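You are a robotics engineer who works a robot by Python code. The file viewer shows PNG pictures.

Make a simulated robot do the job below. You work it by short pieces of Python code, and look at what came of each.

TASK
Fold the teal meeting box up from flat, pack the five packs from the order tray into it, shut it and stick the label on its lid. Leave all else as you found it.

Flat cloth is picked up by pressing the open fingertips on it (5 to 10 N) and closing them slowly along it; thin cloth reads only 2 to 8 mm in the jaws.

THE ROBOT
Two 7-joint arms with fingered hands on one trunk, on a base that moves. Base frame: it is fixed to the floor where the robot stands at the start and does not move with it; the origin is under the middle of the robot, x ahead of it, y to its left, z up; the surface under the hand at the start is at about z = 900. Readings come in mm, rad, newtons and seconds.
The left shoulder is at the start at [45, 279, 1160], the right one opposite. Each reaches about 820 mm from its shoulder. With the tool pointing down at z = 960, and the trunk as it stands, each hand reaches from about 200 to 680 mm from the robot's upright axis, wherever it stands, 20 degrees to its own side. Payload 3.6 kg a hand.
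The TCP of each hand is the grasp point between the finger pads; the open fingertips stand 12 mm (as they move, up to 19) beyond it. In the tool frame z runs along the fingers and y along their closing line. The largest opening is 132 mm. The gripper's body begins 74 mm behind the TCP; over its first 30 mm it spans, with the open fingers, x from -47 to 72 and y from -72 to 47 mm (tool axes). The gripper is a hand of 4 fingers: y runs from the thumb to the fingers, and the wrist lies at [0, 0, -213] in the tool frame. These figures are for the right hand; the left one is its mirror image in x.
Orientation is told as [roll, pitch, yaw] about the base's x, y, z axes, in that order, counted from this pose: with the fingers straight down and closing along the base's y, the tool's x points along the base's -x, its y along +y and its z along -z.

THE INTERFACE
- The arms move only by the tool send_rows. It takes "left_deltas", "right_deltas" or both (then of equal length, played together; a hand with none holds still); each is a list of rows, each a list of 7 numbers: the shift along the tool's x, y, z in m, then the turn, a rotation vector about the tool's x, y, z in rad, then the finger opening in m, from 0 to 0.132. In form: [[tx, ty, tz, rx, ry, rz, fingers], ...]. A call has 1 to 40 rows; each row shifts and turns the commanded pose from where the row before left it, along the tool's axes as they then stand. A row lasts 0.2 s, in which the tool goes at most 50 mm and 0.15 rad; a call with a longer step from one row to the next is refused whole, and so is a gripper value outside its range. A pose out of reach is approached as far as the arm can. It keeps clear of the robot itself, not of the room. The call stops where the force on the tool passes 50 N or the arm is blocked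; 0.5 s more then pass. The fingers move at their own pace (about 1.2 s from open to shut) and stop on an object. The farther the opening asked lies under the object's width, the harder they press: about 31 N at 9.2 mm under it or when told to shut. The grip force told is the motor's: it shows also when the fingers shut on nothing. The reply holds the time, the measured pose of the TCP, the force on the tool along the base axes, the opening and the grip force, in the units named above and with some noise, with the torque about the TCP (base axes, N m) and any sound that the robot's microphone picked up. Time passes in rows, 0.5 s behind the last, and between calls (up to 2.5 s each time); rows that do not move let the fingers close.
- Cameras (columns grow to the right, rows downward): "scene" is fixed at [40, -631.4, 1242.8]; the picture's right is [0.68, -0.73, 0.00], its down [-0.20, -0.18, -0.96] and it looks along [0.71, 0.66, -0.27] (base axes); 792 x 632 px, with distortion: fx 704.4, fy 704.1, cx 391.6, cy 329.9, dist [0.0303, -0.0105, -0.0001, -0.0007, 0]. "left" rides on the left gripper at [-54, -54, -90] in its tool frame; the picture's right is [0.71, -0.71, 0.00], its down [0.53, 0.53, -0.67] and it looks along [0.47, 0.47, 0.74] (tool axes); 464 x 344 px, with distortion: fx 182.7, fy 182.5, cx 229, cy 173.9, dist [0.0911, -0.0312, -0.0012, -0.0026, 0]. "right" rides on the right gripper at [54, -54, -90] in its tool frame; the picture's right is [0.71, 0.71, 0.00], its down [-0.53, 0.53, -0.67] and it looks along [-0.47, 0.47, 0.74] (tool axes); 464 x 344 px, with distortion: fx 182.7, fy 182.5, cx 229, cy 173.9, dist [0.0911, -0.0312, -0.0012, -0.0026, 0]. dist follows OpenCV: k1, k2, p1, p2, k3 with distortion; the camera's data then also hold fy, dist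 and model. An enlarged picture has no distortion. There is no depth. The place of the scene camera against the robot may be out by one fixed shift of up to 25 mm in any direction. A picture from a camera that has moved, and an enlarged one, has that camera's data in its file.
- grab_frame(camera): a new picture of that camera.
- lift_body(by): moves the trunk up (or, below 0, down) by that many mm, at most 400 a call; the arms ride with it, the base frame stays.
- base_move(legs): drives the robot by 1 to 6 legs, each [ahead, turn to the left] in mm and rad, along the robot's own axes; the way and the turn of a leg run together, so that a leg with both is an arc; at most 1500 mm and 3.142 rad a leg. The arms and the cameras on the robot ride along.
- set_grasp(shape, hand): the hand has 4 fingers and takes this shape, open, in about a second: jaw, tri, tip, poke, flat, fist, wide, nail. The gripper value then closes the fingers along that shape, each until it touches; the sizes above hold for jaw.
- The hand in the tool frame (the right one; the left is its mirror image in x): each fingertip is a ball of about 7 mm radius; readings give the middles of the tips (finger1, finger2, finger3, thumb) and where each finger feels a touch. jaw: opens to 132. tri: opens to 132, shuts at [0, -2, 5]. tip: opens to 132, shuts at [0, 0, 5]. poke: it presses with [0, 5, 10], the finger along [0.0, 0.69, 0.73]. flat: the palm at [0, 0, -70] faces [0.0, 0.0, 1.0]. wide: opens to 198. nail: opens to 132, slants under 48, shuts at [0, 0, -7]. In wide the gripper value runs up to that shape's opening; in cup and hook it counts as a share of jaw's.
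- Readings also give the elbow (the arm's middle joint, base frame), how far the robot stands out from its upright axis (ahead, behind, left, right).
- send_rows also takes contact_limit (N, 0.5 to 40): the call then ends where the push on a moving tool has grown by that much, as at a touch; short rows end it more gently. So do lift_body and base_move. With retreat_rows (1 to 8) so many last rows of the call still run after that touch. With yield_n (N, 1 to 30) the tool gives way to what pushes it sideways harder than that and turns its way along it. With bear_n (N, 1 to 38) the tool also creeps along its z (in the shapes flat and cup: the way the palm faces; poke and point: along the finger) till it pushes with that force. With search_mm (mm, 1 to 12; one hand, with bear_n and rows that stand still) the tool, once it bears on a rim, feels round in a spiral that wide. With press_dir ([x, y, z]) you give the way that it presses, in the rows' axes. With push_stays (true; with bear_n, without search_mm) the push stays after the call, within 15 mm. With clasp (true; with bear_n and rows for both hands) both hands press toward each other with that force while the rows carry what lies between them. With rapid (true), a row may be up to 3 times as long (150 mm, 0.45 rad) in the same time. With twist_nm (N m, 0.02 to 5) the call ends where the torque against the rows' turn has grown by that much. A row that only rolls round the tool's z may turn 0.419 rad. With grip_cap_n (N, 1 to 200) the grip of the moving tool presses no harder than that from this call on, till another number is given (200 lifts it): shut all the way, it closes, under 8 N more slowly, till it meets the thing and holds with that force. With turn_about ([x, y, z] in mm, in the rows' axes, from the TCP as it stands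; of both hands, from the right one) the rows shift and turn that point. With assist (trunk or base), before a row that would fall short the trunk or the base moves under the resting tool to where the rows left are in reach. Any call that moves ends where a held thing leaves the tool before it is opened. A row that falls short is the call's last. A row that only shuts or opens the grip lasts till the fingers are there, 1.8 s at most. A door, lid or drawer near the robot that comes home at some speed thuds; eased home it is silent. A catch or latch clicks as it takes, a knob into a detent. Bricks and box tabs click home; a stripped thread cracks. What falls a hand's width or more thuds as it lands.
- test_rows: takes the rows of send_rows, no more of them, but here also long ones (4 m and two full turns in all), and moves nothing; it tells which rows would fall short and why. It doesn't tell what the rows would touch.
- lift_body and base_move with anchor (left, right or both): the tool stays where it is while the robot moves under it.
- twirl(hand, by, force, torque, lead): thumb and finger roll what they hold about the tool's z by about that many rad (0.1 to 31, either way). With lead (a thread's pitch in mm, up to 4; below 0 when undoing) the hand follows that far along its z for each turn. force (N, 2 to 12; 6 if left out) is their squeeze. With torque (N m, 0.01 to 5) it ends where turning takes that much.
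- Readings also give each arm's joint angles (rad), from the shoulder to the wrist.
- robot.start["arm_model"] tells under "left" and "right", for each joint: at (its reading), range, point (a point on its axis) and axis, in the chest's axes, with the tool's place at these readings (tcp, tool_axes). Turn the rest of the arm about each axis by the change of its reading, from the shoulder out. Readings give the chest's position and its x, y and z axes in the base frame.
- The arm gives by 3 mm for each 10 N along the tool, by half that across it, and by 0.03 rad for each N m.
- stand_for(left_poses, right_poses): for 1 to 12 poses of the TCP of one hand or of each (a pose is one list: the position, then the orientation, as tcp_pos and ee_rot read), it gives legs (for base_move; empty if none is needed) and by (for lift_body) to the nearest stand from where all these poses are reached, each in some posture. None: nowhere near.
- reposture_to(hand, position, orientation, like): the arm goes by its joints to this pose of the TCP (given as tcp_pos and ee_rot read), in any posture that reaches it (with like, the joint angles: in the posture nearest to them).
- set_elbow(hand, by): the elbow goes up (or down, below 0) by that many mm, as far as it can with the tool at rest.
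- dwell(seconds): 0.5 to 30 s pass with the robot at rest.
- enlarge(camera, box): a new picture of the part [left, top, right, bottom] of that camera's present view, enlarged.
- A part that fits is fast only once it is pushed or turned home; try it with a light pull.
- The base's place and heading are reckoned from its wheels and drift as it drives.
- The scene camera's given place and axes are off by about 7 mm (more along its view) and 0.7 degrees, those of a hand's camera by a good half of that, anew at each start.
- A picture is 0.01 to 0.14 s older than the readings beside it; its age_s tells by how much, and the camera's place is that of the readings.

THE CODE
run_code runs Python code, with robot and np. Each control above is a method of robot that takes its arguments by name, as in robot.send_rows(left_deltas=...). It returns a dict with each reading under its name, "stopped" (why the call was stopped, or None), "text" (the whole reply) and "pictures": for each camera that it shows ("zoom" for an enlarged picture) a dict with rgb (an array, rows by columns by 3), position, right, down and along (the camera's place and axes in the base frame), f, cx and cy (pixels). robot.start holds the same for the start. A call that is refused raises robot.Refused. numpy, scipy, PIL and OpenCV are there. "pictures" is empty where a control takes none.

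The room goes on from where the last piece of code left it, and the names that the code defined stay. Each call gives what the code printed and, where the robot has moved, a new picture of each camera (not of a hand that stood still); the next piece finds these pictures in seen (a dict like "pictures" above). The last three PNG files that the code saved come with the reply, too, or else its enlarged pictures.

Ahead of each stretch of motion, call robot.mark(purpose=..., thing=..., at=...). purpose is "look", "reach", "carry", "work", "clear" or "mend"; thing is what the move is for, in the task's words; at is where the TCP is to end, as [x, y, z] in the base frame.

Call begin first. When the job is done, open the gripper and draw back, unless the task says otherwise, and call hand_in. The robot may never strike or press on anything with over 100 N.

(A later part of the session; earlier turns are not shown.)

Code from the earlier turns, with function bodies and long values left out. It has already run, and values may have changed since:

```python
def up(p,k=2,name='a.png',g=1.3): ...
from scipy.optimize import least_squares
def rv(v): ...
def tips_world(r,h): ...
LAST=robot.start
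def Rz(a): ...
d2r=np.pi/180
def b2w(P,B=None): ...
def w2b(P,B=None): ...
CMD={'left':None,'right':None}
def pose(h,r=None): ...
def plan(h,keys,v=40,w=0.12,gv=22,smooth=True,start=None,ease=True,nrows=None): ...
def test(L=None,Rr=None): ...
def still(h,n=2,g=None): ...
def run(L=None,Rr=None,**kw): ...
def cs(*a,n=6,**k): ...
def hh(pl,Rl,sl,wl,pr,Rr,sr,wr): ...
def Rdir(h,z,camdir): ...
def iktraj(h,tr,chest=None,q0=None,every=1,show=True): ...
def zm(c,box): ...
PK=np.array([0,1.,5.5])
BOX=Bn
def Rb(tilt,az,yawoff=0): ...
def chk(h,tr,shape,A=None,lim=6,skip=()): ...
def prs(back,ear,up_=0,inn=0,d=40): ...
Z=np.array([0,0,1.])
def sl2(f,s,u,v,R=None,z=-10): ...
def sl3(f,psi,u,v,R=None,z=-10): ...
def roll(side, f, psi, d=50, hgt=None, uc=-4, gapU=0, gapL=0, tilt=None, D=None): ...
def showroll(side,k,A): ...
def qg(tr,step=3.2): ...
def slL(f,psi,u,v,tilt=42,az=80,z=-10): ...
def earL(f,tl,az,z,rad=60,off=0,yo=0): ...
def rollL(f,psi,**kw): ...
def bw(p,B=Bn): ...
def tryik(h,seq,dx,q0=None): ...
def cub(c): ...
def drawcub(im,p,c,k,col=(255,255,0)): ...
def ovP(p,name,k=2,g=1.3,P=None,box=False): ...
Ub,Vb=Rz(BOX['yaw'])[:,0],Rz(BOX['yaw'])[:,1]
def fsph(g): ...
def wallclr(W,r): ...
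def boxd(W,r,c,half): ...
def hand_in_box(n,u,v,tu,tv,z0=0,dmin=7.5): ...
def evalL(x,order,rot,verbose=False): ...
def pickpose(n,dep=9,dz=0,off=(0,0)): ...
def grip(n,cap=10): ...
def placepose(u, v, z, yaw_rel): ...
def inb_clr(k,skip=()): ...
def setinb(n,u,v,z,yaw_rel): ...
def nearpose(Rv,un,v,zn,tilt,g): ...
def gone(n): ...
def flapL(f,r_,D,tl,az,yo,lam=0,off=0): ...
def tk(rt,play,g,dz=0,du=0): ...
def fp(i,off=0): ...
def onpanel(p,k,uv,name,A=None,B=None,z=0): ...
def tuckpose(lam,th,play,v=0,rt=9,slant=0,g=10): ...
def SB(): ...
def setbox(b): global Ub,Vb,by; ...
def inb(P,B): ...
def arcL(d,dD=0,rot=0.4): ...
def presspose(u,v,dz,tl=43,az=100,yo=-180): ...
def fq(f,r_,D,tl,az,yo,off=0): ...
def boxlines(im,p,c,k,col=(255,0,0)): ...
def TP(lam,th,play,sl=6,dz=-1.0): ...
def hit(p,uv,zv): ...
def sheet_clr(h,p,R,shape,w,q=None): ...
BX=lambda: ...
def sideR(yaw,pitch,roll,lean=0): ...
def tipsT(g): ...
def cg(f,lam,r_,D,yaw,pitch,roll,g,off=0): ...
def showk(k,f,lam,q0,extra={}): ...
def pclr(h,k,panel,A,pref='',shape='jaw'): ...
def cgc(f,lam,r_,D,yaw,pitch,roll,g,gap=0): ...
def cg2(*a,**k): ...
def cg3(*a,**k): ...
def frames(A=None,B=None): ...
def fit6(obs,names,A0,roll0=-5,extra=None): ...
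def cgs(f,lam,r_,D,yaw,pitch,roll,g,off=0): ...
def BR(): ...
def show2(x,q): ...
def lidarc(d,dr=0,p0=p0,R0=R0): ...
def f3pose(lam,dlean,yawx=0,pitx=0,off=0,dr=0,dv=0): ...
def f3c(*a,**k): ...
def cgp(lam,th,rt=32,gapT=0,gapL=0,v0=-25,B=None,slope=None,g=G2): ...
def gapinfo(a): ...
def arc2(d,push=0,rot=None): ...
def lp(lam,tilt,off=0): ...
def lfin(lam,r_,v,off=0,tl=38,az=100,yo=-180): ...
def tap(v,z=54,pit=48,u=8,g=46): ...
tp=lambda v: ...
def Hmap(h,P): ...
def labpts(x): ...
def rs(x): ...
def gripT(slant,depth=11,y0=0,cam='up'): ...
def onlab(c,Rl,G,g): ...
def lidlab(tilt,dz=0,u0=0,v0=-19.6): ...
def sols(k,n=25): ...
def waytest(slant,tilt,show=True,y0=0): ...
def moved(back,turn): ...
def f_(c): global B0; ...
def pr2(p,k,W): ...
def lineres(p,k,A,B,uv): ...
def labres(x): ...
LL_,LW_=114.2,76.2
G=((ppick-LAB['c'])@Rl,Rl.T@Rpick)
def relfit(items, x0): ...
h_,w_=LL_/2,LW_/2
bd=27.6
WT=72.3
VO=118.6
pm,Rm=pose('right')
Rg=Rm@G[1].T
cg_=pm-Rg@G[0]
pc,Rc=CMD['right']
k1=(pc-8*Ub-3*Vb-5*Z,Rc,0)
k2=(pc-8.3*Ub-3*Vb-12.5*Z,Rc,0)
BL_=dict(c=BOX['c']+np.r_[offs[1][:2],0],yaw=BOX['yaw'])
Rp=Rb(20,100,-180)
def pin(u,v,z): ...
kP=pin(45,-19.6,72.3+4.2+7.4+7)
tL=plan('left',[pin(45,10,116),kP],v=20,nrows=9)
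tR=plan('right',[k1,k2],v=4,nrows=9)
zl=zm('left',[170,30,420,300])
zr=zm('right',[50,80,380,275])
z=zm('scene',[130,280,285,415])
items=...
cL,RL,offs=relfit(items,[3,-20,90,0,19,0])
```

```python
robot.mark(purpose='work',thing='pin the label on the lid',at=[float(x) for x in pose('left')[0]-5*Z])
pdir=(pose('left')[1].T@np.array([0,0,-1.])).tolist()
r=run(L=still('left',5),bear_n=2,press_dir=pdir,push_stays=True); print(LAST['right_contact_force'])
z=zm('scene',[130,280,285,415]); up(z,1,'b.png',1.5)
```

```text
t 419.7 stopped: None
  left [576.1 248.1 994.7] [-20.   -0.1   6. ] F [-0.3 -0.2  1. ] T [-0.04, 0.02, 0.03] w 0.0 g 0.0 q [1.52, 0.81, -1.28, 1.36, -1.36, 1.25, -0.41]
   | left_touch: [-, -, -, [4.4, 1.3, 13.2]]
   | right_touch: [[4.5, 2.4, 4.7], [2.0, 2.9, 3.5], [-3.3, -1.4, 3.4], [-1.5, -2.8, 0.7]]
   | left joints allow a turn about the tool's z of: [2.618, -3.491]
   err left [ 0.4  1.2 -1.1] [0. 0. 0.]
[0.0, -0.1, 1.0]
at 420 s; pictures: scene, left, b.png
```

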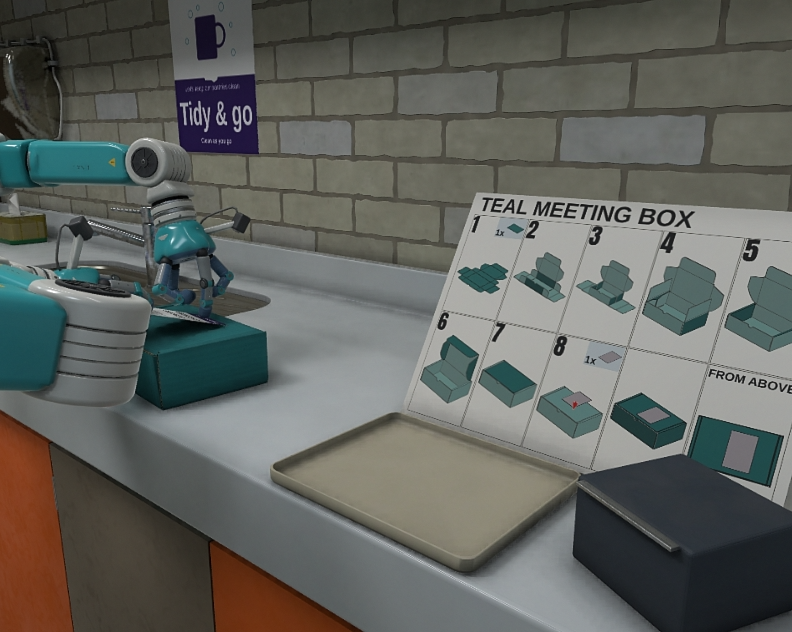

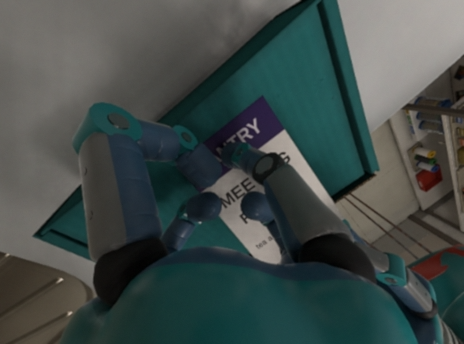

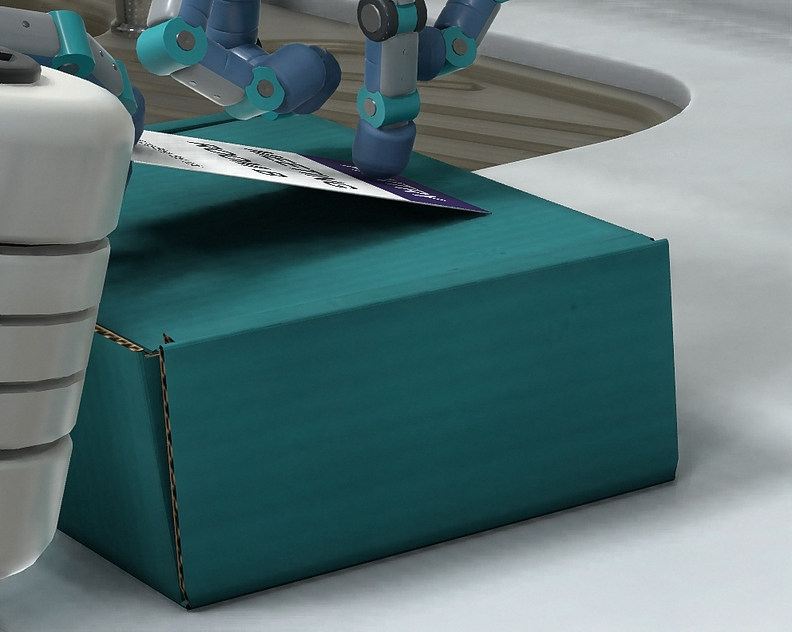

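```python
pc,Rc=CMD['right']; bk=-Ub
tr=[(pc,Rc,0),(pc+bk*1.5+Z*0.5,Rc,8),(pc+bk*3.5+Z*1,Rc,16)]+[(pc+bk*d+Z*1,Rc,16) for d in (5.5,7.5,9.5,11.5,13.5,16,19,23,29,37)]
chk('right',tr,'jaw',lim=8)
robot.mark(purpose='clear',thing='label',at=[float(x) for x in tr[-1][0]])
r=run(Rr=tr); print(LAST['left_contact_force'],LAST['left_tcp_pos'])
zl=zm('left',[170,30,420,300]); up(zl,2,'c.png',1.5)
zr=zm('right',[70,60,360,255]); up(zr,2,'a.png',1.5)
z=zm('scene',[130,280,285,415]); up(z,1,'b.png',1.5)
```

```text
rows 12 2:f2.M-front 8; 3:f2.M-front 8; 4:f2.M-front 8; 5:f2.M-front 8; 6:f2.M-front 8; 8:f2.M-front 8
t 422.7 stopped: None
  right [ 446.9  251.7 1009. ] [-64.8  39.5 111.1] F [0.4 0.9 0.3] T [0.04, 0.01, -0.02] w 16.6 g 0.2 q [1.31, 0.15, -1.33, 1.92, 0.02, -1.71, -2.35]
   | right_touch: [[4.7, -0.2, 0.4], [1.4, 3.3, 1.3], [-3.5, -0.5, 0.7], [-1.6, -3.9, 1.0]]
   | right joints allow a turn about the tool's z of: [1.745, -1.396]
   err right [ 0.   1.4 -2. ] [ 0.1  0.2 -0.2]
[-0.5, -0.5, -0.3] [576.0, 247.3, 988.4]
at 423 s; pictures: scene, right, left, c.png, a.png, b.png
```

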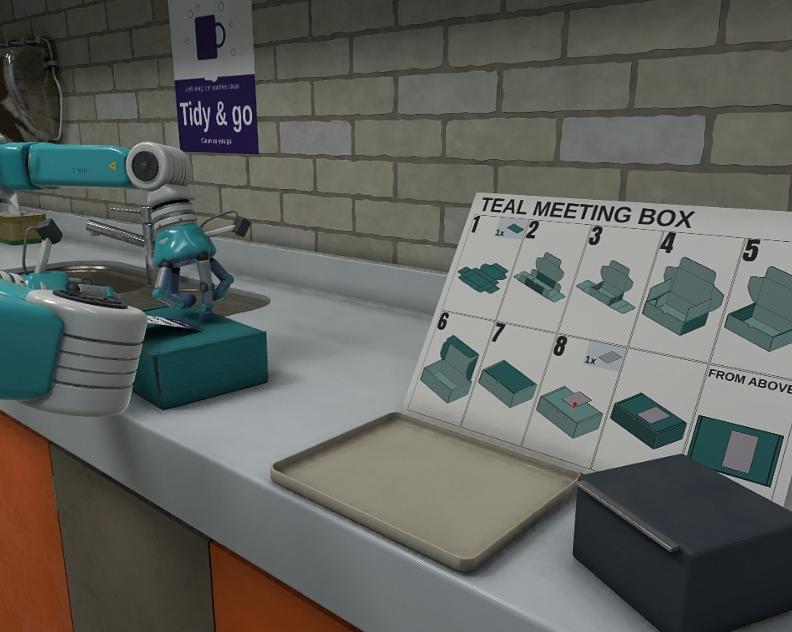

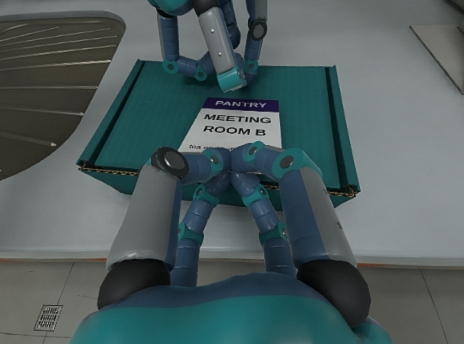

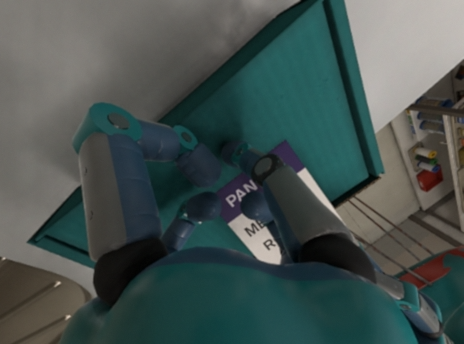

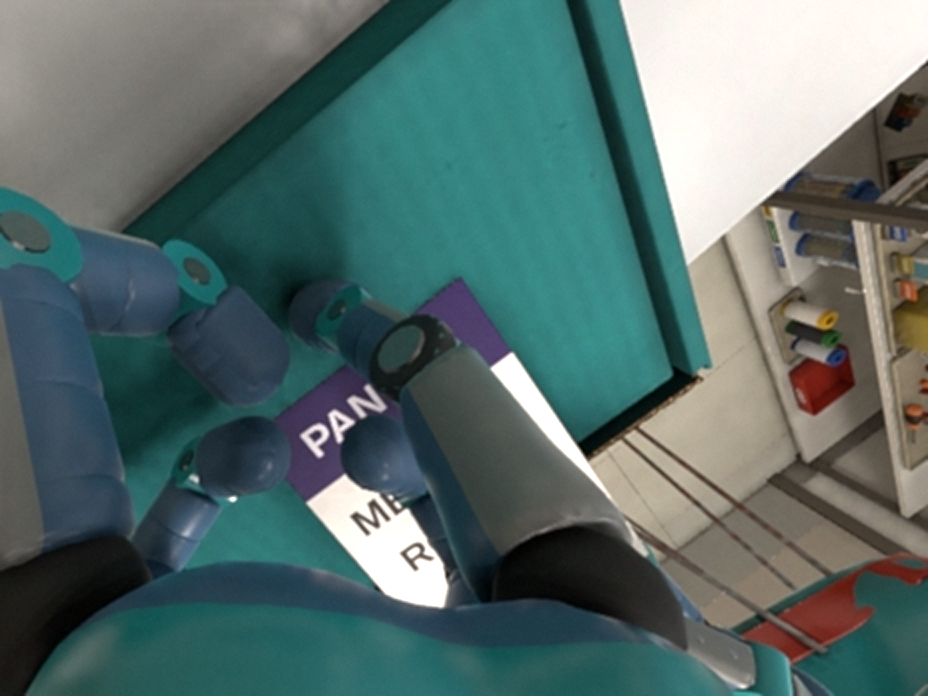

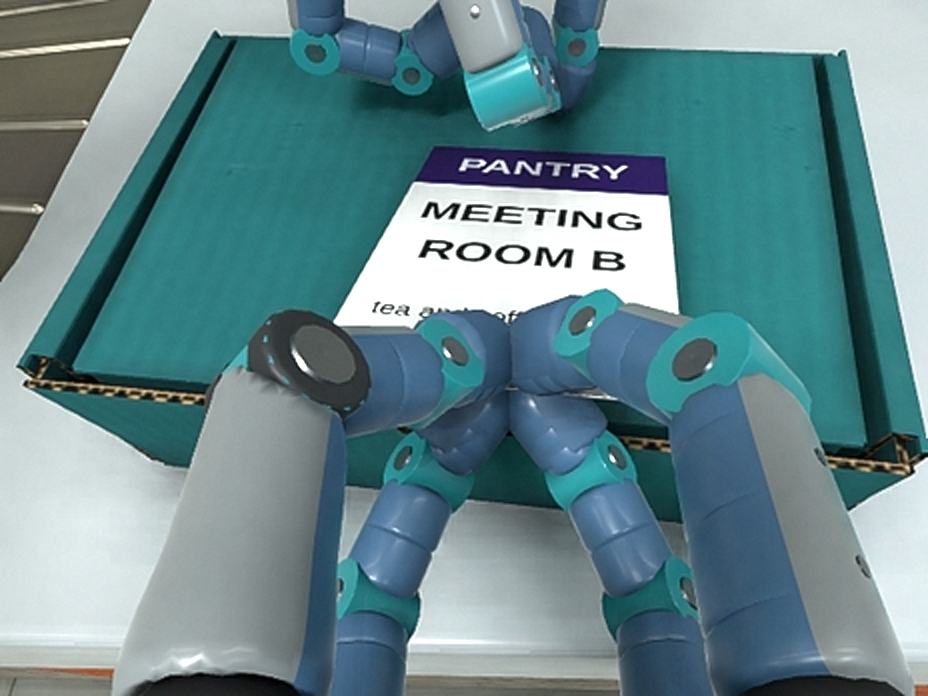

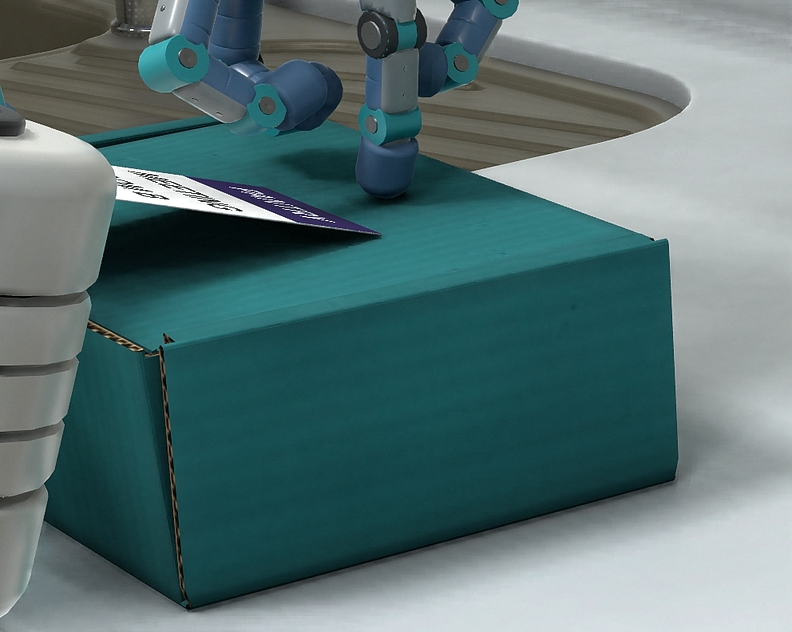

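```python
print(LAST['right_fingertips'])
pc,Rc=CMD['right']; pl_,Rl_=pose('left'); CMD['left']=(pl_,Rl_)
tgt=np.array([483.9,247.7,1010.5])-0.8*Ub
robot.mark(purpose='mend',thing='label',at=[float(x) for x in tgt])
tR=[(pc,Rc,16),(pc,Rc,0),(pc+2*Z,Rc,0)]; tR+=plan('right',[(0.5*(pc+tgt)+4*Z,Rc,0),(tgt+Z*2,Rc,0),(tgt,Rc,0)],v=7,start=tR[-1])[1:]
tL=plan('left',[(pl_+Z*13,Rl_,0)],v=7); tL+=[tL[-1]]*(len(tR)-len(tL))
r=run(L=tL,Rr=tR)
zl=zm('left',[170,30,420,300]); up(zl,2,'c.png',1.5)
zr=zm('right',[50,80,380,275]); up(zr,2,'a.png',1.5)
z=zm('scene',[130,280,285,415]); up(z,1,'b.png',1.5)
```

```text
[[7.9, -0.3, 0.8], [0.4, 7.1, 0.8], [-8.2, -0.7, 1.2], [0.0, -7.8, 1.0]]
t 425.2 stopped: None
  left [ 576.2  246.3 1000.7] [-20.   -0.1   6. ] F [ 0.4 -0.2  0.1] T [0.03, -0.03, 0.01] w 0.0 g 0.1 q [1.54, 0.8, -1.27, 1.35, -1.35, 1.27, -0.41]
  right [ 482.7  245.9 1011.8] [-64.9  39.5 111.1] F [-0.1  0.1 -0.6] T [-0.01, -0.03, 0.01] w 13.1 g 15.6 q [1.33, 0.17, -1.3, 1.83, 0.04, -1.59, -2.37]
   | right_touch: [[4.1, 1.0, 4.2], [2.0, 2.9, 2.1], [-2.8, -0.5, 2.1], [-1.0, -2.9, 2.6]]
   | left joints allow a turn about the tool's z of: [2.618, -3.491]
   | right joints allow a turn about the tool's z of: [1.745, -1.396]
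   err left [ 0.2 -1.  -0.7] [-0.  0.  0.]
   err right [-0.4 -1.9  1.3] [ 0.  -0.1  0.1]
at 425 s; pictures: scene, right, left, c.png, a.png, b.png
```

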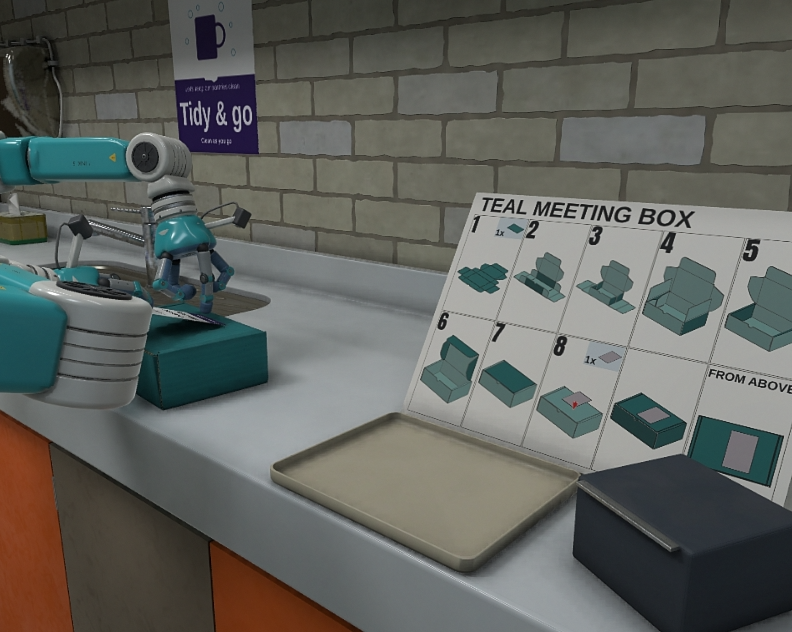

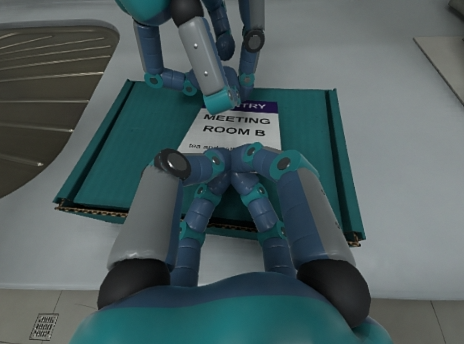

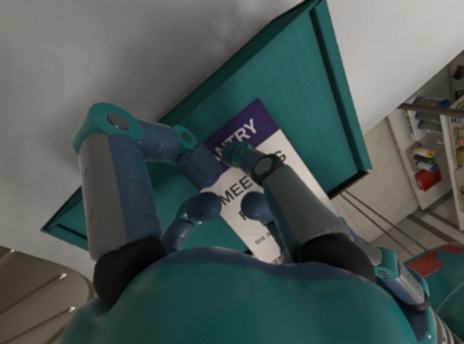

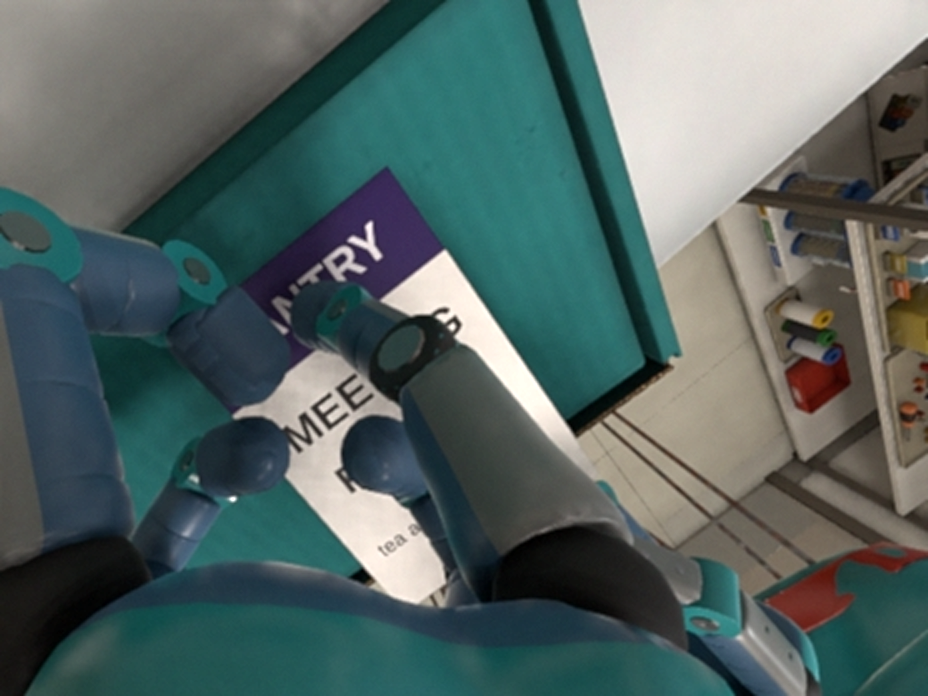

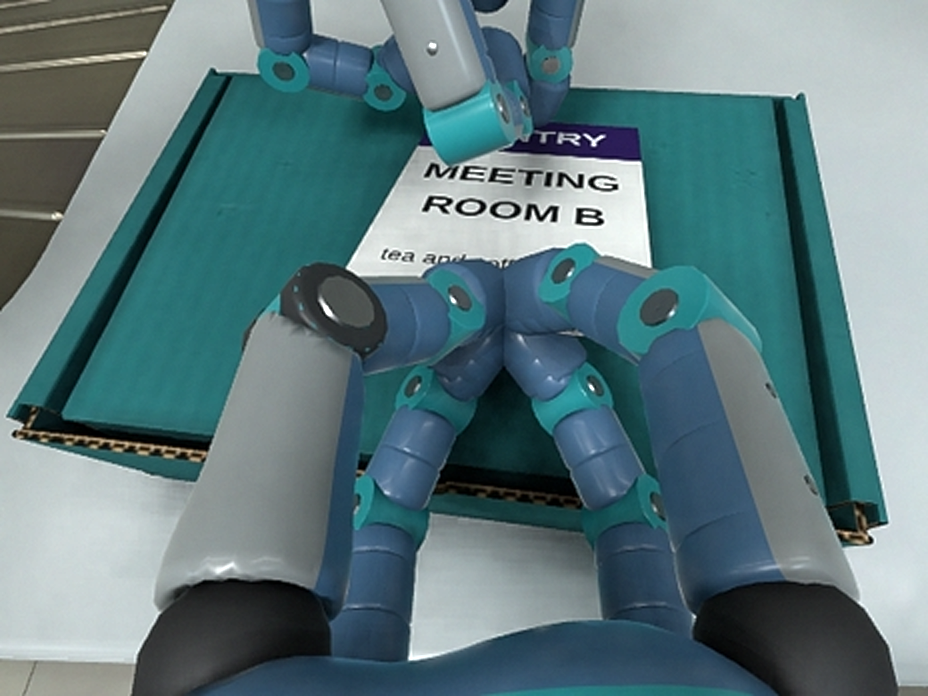

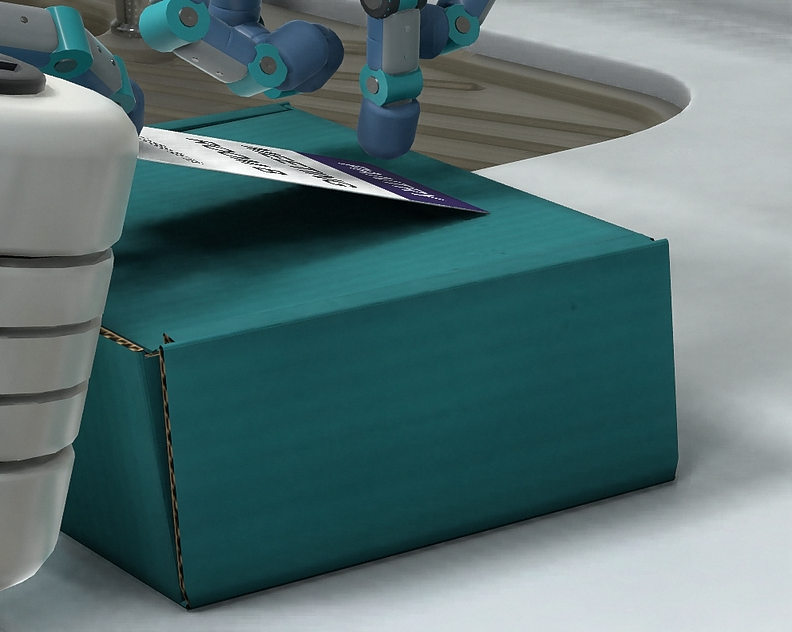

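```python
robot.mark(purpose='work',thing='pin the label on the lid',at=[float(x) for x in pose('left')[0]-6*Z])
pl_,Rl_=pose('left'); pdir=(Rl_.T@np.array([0,0,-1.])).tolist()
tL=plan('left',[(pl_-4*Z+Ub*1.5,Rl_,0)],v=3); r=run(L=tL+[tL[-1]]*5,bear_n=3,press_dir=pdir,push_stays=True)
pc,Rc=CMD['right']; k=(pc+bk*4.5+Z*4,Rc,32)
print(hh(*pose('left'),'poke',0,k[0],k[1],'jaw',32),cs('right',k[0],k[1],'jaw',32,B=dict(c=BOX['c']+[-4,-4,1],yaw=BOX['yaw']),lim=12,n=3))
tr=[(pc,Rc,0),(pc,Rc,16),(pc+bk*1.5+Z*1,Rc,21),(pc+bk*3+Z*2.5,Rc,26),k,k]
robot.mark(purpose='clear',thing='label',at=[float(x) for x in pc+bk*45])
r=run(Rr=tr); print(LAST['right_fingertips'],LAST['left_contact_force'],LAST['left_tcp_pos'])
zr=zm('right',[50,80,380,275]); up(zr,2,'a.png',1.5)
z=zm('scene',[130,280,285,415]); up(z,1,'b.png',1.5)
```

```text
t 426.8 stopped: None
  left [576.9 247.  992.5] [-20.3  -0.1   6. ] F [ 1.4 -0.7  5.6] T [-0.07, 0.06, 0.02] w 0.0 g 0.1 q [1.52, 0.8, -1.28, 1.35, -1.36, 1.25, -0.41]
   | left_touch: [-, -, -, [3.7, 0.0, 12.7]]
   | right_touch: [[4.8, 1.0, 4.5], [0.7, 1.7, 2.5], [-2.9, -1.0, 2.1], [-1.3, -2.8, 1.6]]
   | left joints allow a turn about the tool's z of: [2.618, -3.491]
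   err left [-0.8  0.8 -4.2] [-0.3 -0.1 -0.1]
(18, 'f3.M', 'th.tip') f2.M-front:7 f2.M-lid:8 f2.D-lid:8
t 428.3 stopped: None
  right [ 477.3  247.6 1015.8] [-64.8  39.5 111.1] F [-0.7 -0.9 -0.3] T [-0.02, 0.05, -0.03] w 32.3 g 0.0 q [1.33, 0.17, -1.3, 1.85, 0.05, -1.61, -2.37]
   | left_touch: [-, -, -, [4.0, 0.8, 13.2]]
   | right joints allow a turn about the tool's z of: [1.745, -1.396]
   err right [-0.5  1.5  0.5] [0. 0. 0.]
[[22.2, 0.3, 5.4], [-0.5, 23.3, 5.0], [-23.3, 0.4, 4.9], [-0.4, -22.1, 4.3]] [-0.2, 0.5, 1.3] [577.3, 247.5, 992.5]
at 428 s; pictures: scene, right, left, a.png, b.png
```

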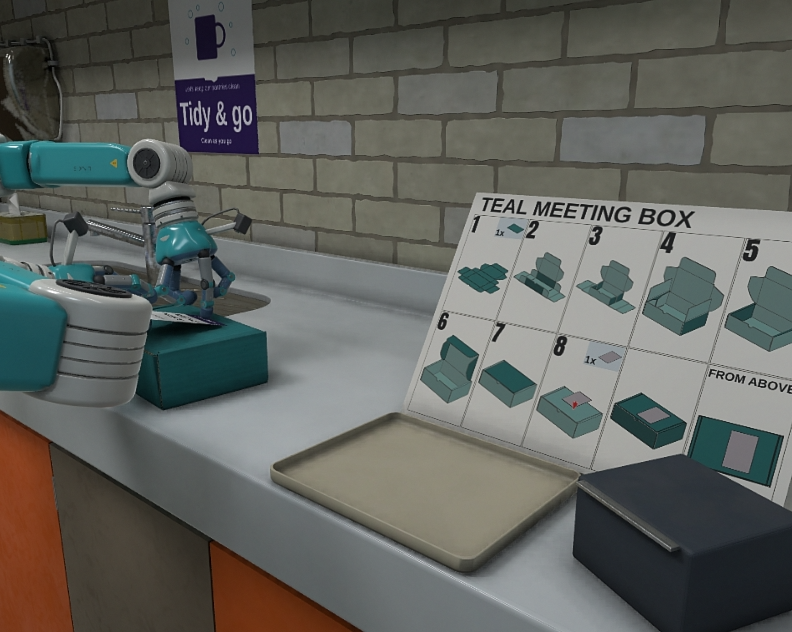

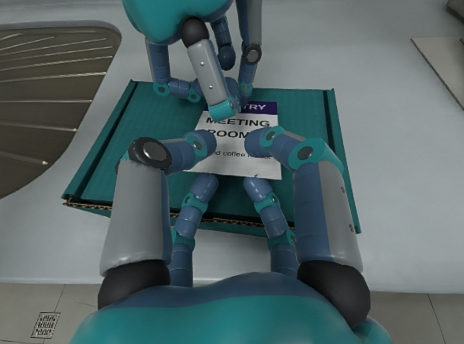

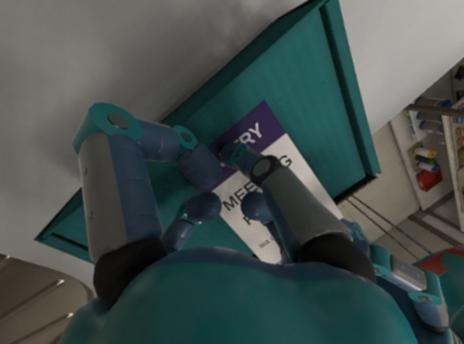

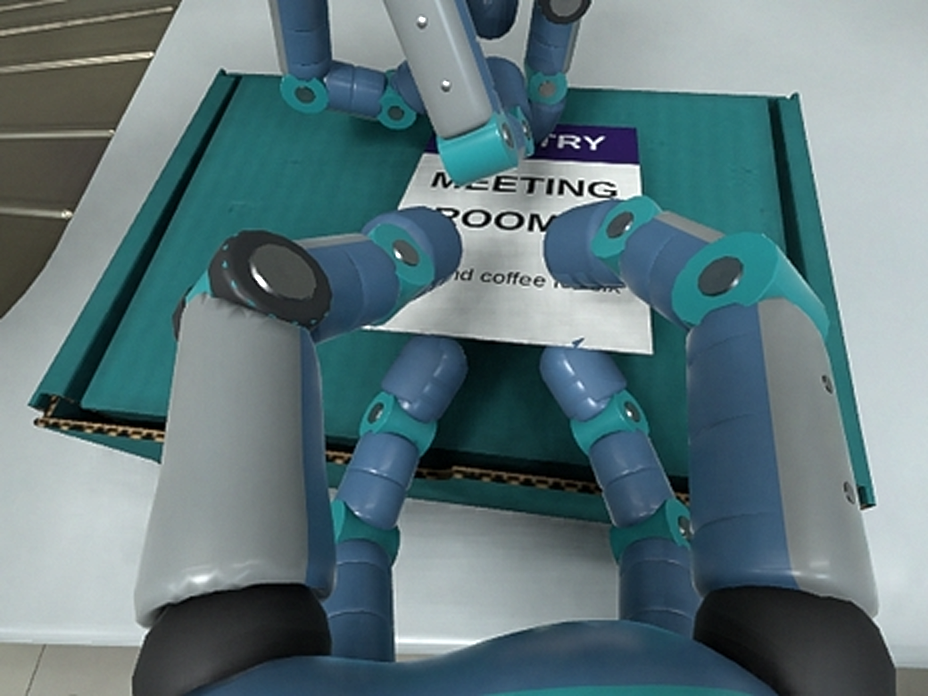

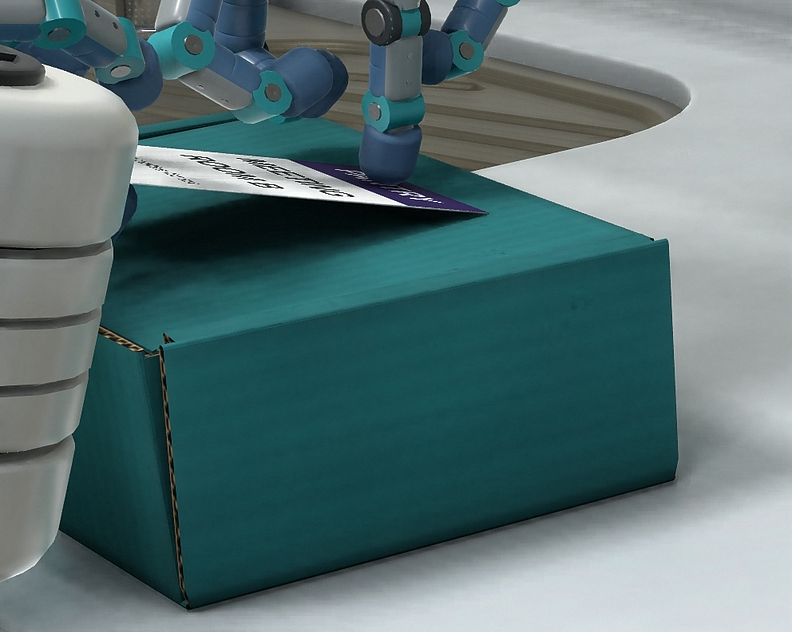

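```python
pc,Rc=CMD['right']
tr=[(pc,Rc,32)]+[(pc+bk*d+Z*dz_,Rc,32) for d,dz_ in ((1.5,0),(3.5,0),(5.5,0),(7.5,0),(9.5,0),(12,0),(15,0),(19,0),(25,1),(34,4))]
r=run(Rr=tr); print(LAST['left_contact_force'],LAST['left_tcp_pos'])
zr=zm('right',[70,50,360,245]); up(zr,2,'a.png',1.5)
z=zm('scene',[130,280,285,415]); up(z,1,'b.png',1.5)
```

```text
t 430.8 stopped: None
  right [ 444.5  247.9 1018.8] [-64.9  39.5 111.1] F [ 0.4  0.4 -0.3] T [0.0, 0.02, -0.02] w 31.5 g 0.1 q [1.33, 0.16, -1.31, 1.95, 0.04, -1.72, -2.35]
   | left_touch: [-, -, -, [-4.2, 0.5, 13.0]]
   | right joints allow a turn about the tool's z of: [1.745, -1.396]
   err right [ 1.1 -2.1 -1. ] [ 0.  -0.1  0.1]
[1.0, -0.2, 0.8] [577.0, 247.2, 987.0]
at 431 s; pictures: scene, right, left, a.png, b.png
```

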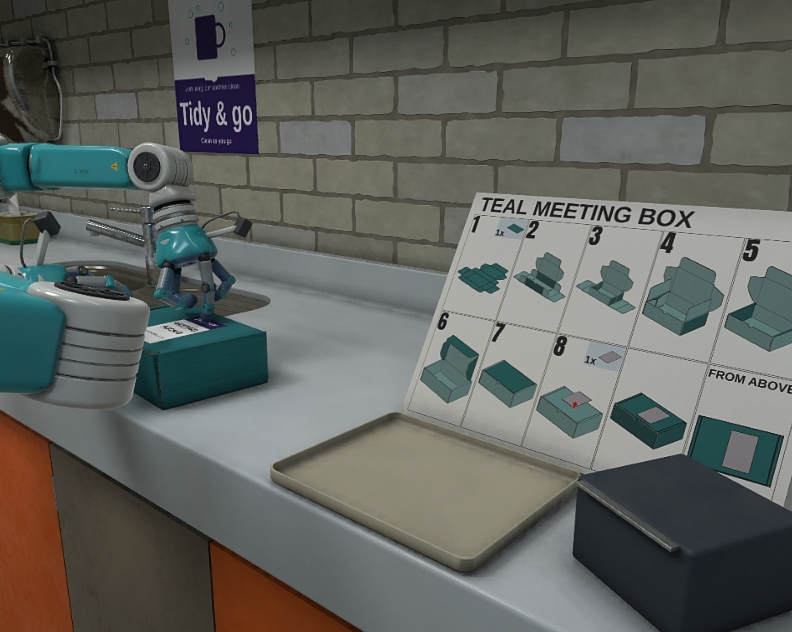

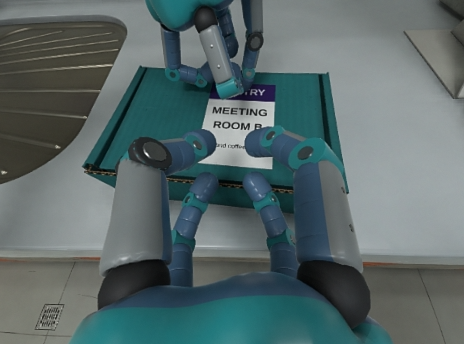

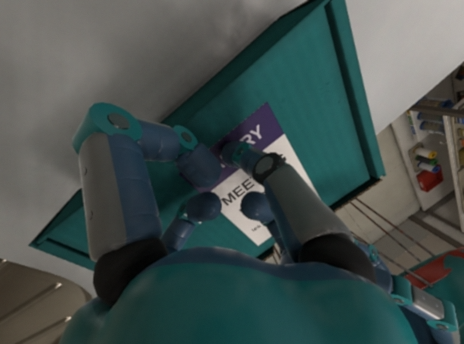

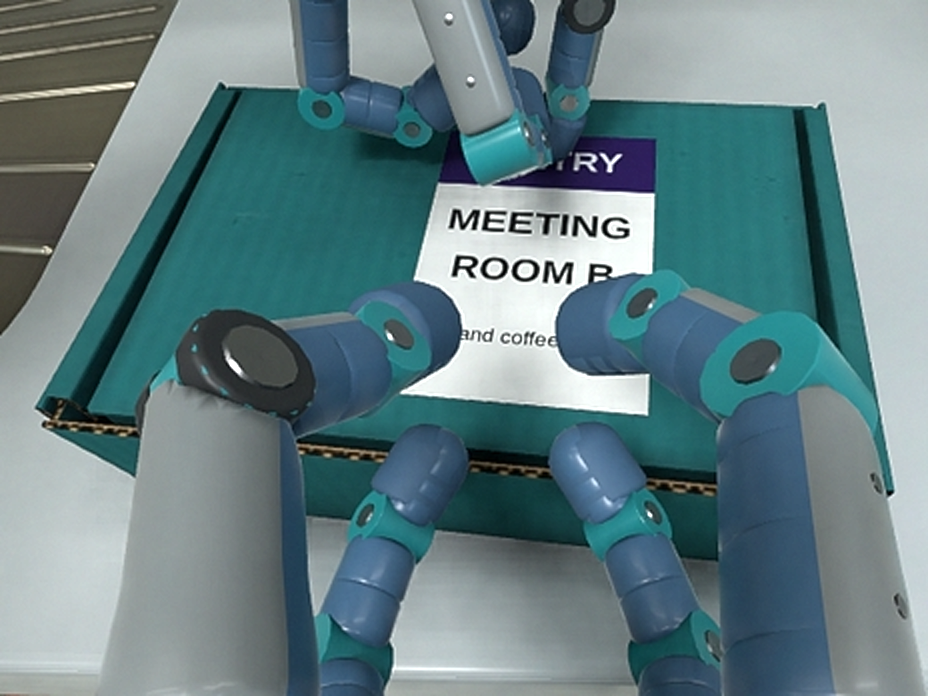

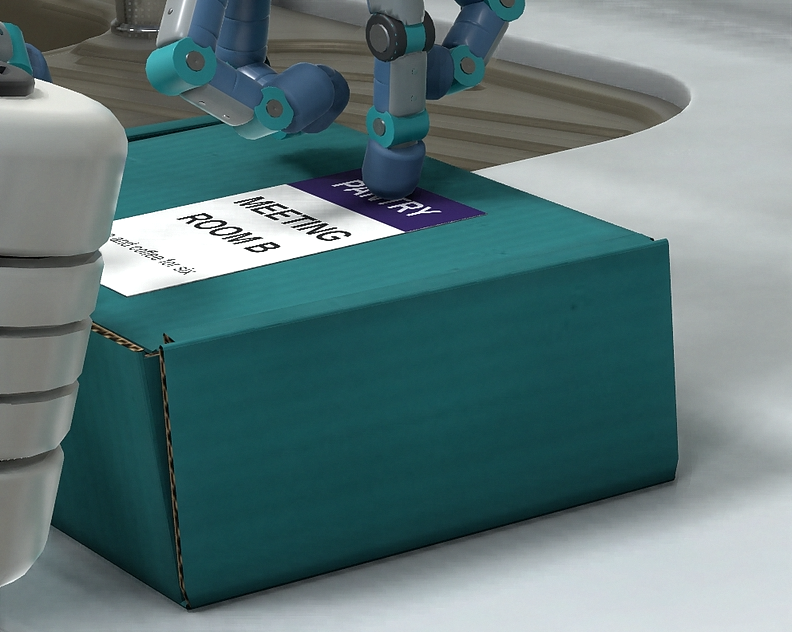

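```python
items=[(zr,2,[((76.9,VO,WT),(221,84)),((76.9,-VO,WT),(824,104)),((-76.9,VO,WT),(35,408)),((-76.9,-VO,WT),(894,496))],[((h_,-w_),(656,139)),((h_-bd,-w_),(654,193)),((h_-bd,w_),(440,180)),((-h_,-w_),(648,415))],[]),
(z,1,[((76.9,-VO,WT),(668,240)),((-76.9,-VO,WT),(162,347)),((77.5,-119,-3),(675,481)),((-77.5,-118.5,-3),(189,609))],[((h_,-w_),(487,214)),((h_-bd,w_),(289,184)),((h_-bd,-w_),(406,233)),((-h_,-w_),(127,296))],[])]
cL,RL,offs=relfit(items,[0,-20,70,0,0,0])
```

```text
label c [ -2.7 -19.7  71.1] roll pitch yaw [ 0.2 -1.4 -0.2] cam offs [[-4.4, -4.1, 2.5, -0.5], [-0.9, -3.7, 1.1, -0.1]]
res [-0.5  0.2  0.8  0.8  0.1 -0.4  0.1 -1.3  0.5  0.   0.5  0.3 -1.2  0.4
 -0.3  0.5 -0.6 -0.5  0.5 -0.2 -1.9  0.2  0.9 -0.5  0.4  0.2 -0.7  0.8
  0.7  0.  -0.2 -0.2  0.3 -0.2  0.4 -0.4 -0.1 -0.5  0.2 -0. ]
at 431 s; pictures: none, as the robot has not moved
```

```python
robot.mark(purpose='work',thing='press the label on the lid',at=[float(x) for x in pose('left')[0]])
pdir=(pose('left')[1].T@np.array([0,0,-1.])).tolist()
r=run(L=still('left',6),bear_n=12,press_dir=pdir)
pc,Rc=CMD['right']; kR=(np.array([405,20,1065.]),Rc,90)
tR=qg(plan('right',[(pc+bk*12+Z*16-Vb*25,Rc,40),kR],v=35)); chk('right',tR,'jaw',lim=12); t=test(Rr=tR)
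z=zm('scene',[130,280,285,415]); up(z,1,'b.png',1.5)
```

```text
t 432.3 stopped: None
  left [575.9 245.5 987.3] [-20.6  -0.5   6. ] F [-0.9 -0.2 12. ] T [-0.03, -0.06, -0.03] w 0.0 g 0.1 q [1.51, 0.8, -1.28, 1.35, -1.37, 1.24, -0.41]
   | left_touch: [-, -, -, [-3.3, 0.6, 11.4]]
   | left joints allow a turn about the tool's z of: [2.443, -3.491]
   err left [-1.1 -1.7  0.3] [-0.4 -0.5  0.1]
rows 8 
right hand would fall short: row 8 (row 8: joint 4, 7 at its end (1 is at the shoulder); short by 18.0 mm and 0.0 rad; another posture of the arm reaches the last pose; with assist the robot looks for a place from which the rows are in reach)
right fingertips at the last pose, as now bent (base frame): [[415.0, 5.0, 1077.0], [405.0, 6.0, 1048.0], [403.0, 38.0, 1048.0], [413.0, 36.0, 1078.0]]
at 432 s; pictures: scene, b.png
```

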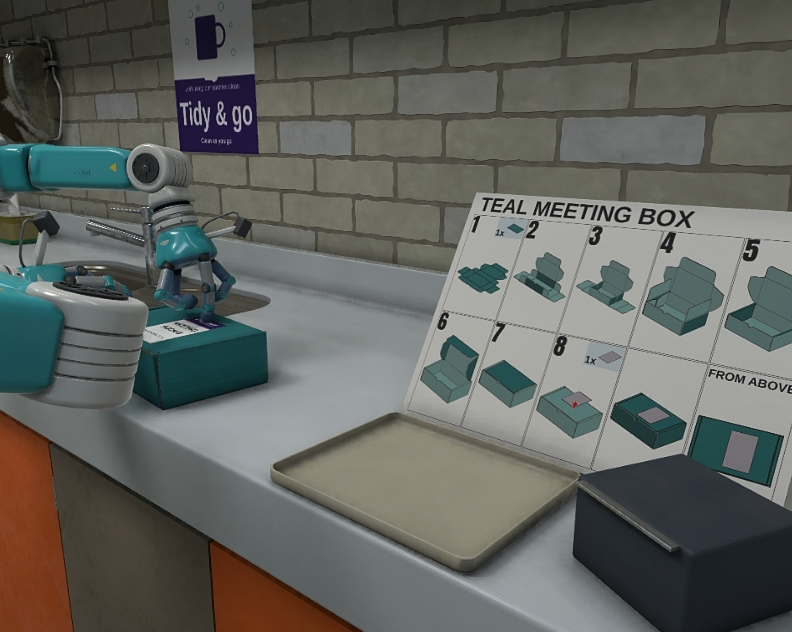

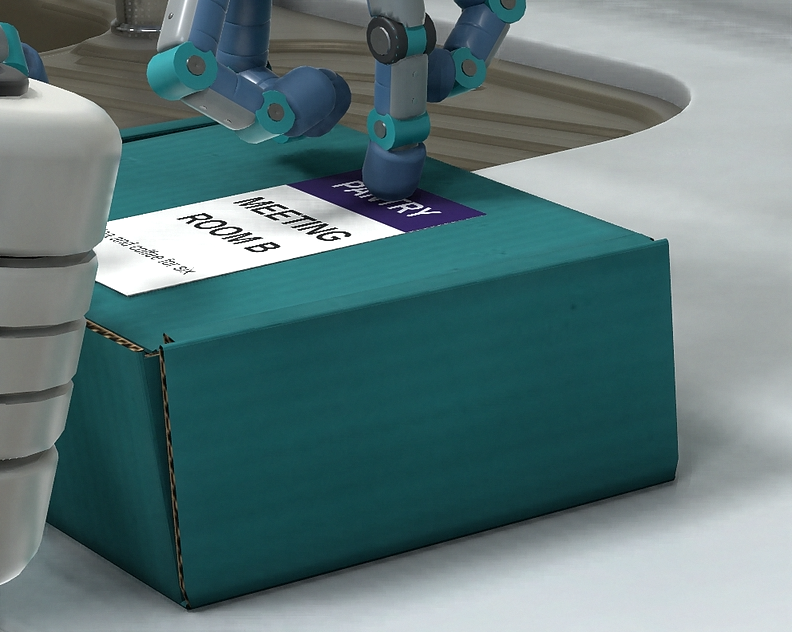

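```python
kR=(np.array([450,35,1075.]),Rdir('right',[0.62,0.55,-0.56],Z),90)
tR=qg(plan('right',[(pc+bk*8+Z*18-Vb*28,Rc,40),kR],v=35)); chk('right',tR,'jaw',lim=12); iktraj('right',tR,every=3); t=test(Rr=tR)
if 'every row is in reach' in t['text']:
    robot.mark(purpose='clear',thing='teal meeting box',at=[float(x) for x in kR[0]])
    r=run(Rr=tR); print(LAST['left_contact_force'],LAST['left_tcp_pos'])
```

```text
rows 8 
0 [1.33, 0.16, -1.32, 1.95, 0.04, -1.72, -2.35] el [ 276.  -56. 1070.] err 0 0.00
3 [1.31, 0.49, -1.2, 2.23, 0.24, -1.55, -2.5] el [ 260. -155. 1097.] err 0 0.00
6 [1.3, 1.01, -1.08, 2.26, 0.79, -0.92, -2.94] el [ 176. -279. 1159.] err 0 0.00
8 [2.05, 1.19, -2.03, 2.12, 1.04, -0.17, -2.98] el [ 132. -263. 1322.] err 0 0.00
every row is in reach
right fingertips at the last pose, as now bent (base frame): [[469.0, 32.0, 1085.0], [456.0, 21.0, 1059.0], [435.0, 45.0, 1058.0], [449.0, 56.0, 1085.0]]
t 434.5 stopped: None
  right [ 449.9   36.3 1075.2] [-46.6  36.1 160.6] F [-0.7 -0.1  0.6] T [0.02, -0.02, -0.02] w 89.6 g 0.0 q [2.02, 1.21, -1.98, 2.13, 1.07, -0.19, -3.03]
   | left_touch: [-, -, -, [-2.6, 1.3, 13.2]]
   | right joints allow a turn about the tool's z of: [6.283, -2.443]
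   err right [-0.1  1.3  0.2] [ 0.2 -0.3 -0. ]
[-1.0, 0.5, 13.4] [575.9, 245.8, 987.4]
at 435 s; pictures: scene, right
```

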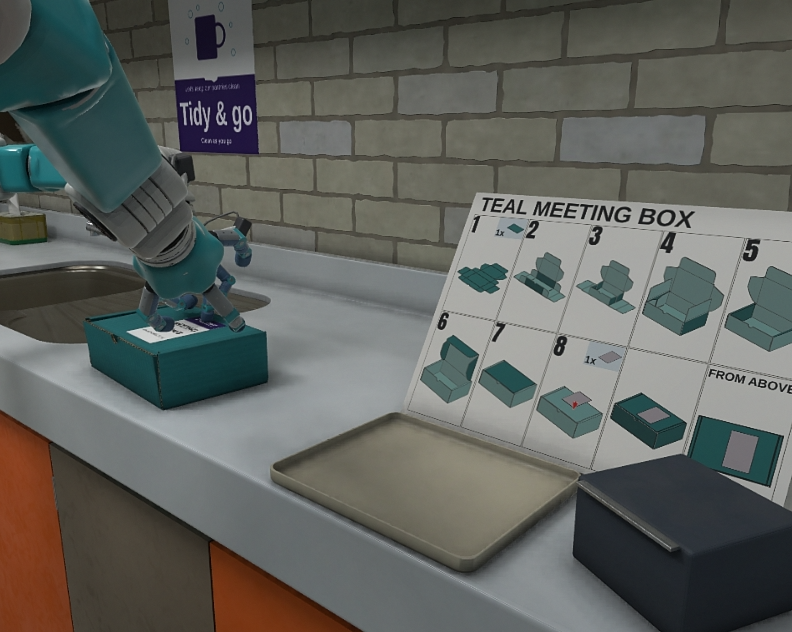

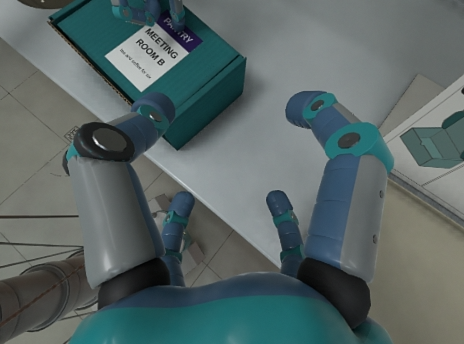

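```python
zR0=zm('right',[90,0,250,120])
def hop(du,dz=0):
    pl_,Rl_=pose('left'); pc,Rc=CMD['left']
    t1=plan('left',[(pl_+Z*9,Rc,0)],v=7,ease=False)
    t2=plan('left',[(pl_+Ub*du*0.5+Z*14,Rc,0),(pl_+Ub*du+Z*(8+dz),Rc,0)],v=16,start=t1[-1])
    robot.mark(purpose='work',thing='press the label on the lid',at=[float(x) for x in pl_+Ub*du])
    run(L=t1+t2[1:],quiet=True); print(pose('left')[0],LAST['left_contact_force'])
    pdir=(pose('left')[1].T@np.array([0,0,-1.])).tolist()
    return run(L=still('left',8),bear_n=12,press_dir=pdir)
r=hop(-46,-1)
zr=zm('right',[90,0,250,120]); up(zr,2,'a.png',1.4)
```

```text
[530.5 251.2 988.8] [-0.9, 0.0, -0.4]
t 438.5 stopped: None
  left [530.3 251.1 986.1] [-20.6  -0.3   6. ] F [-0.7  0.1 11.2] T [-0.04, -0.02, 0.01] w 0.0 g 0.0 q [1.5, 0.89, -1.28, 1.6, -1.41, 1.2, -0.25]
   | left_touch: [-, -, -, [-3.0, 0.5, 12.0]]
   | left joints allow a turn about the tool's z of: [2.618, -3.316]
   err left [-0.2 -0.1 -2.7] [-0.4 -0.3 -0.2]
at 439 s; pictures: scene, left, a.png
```

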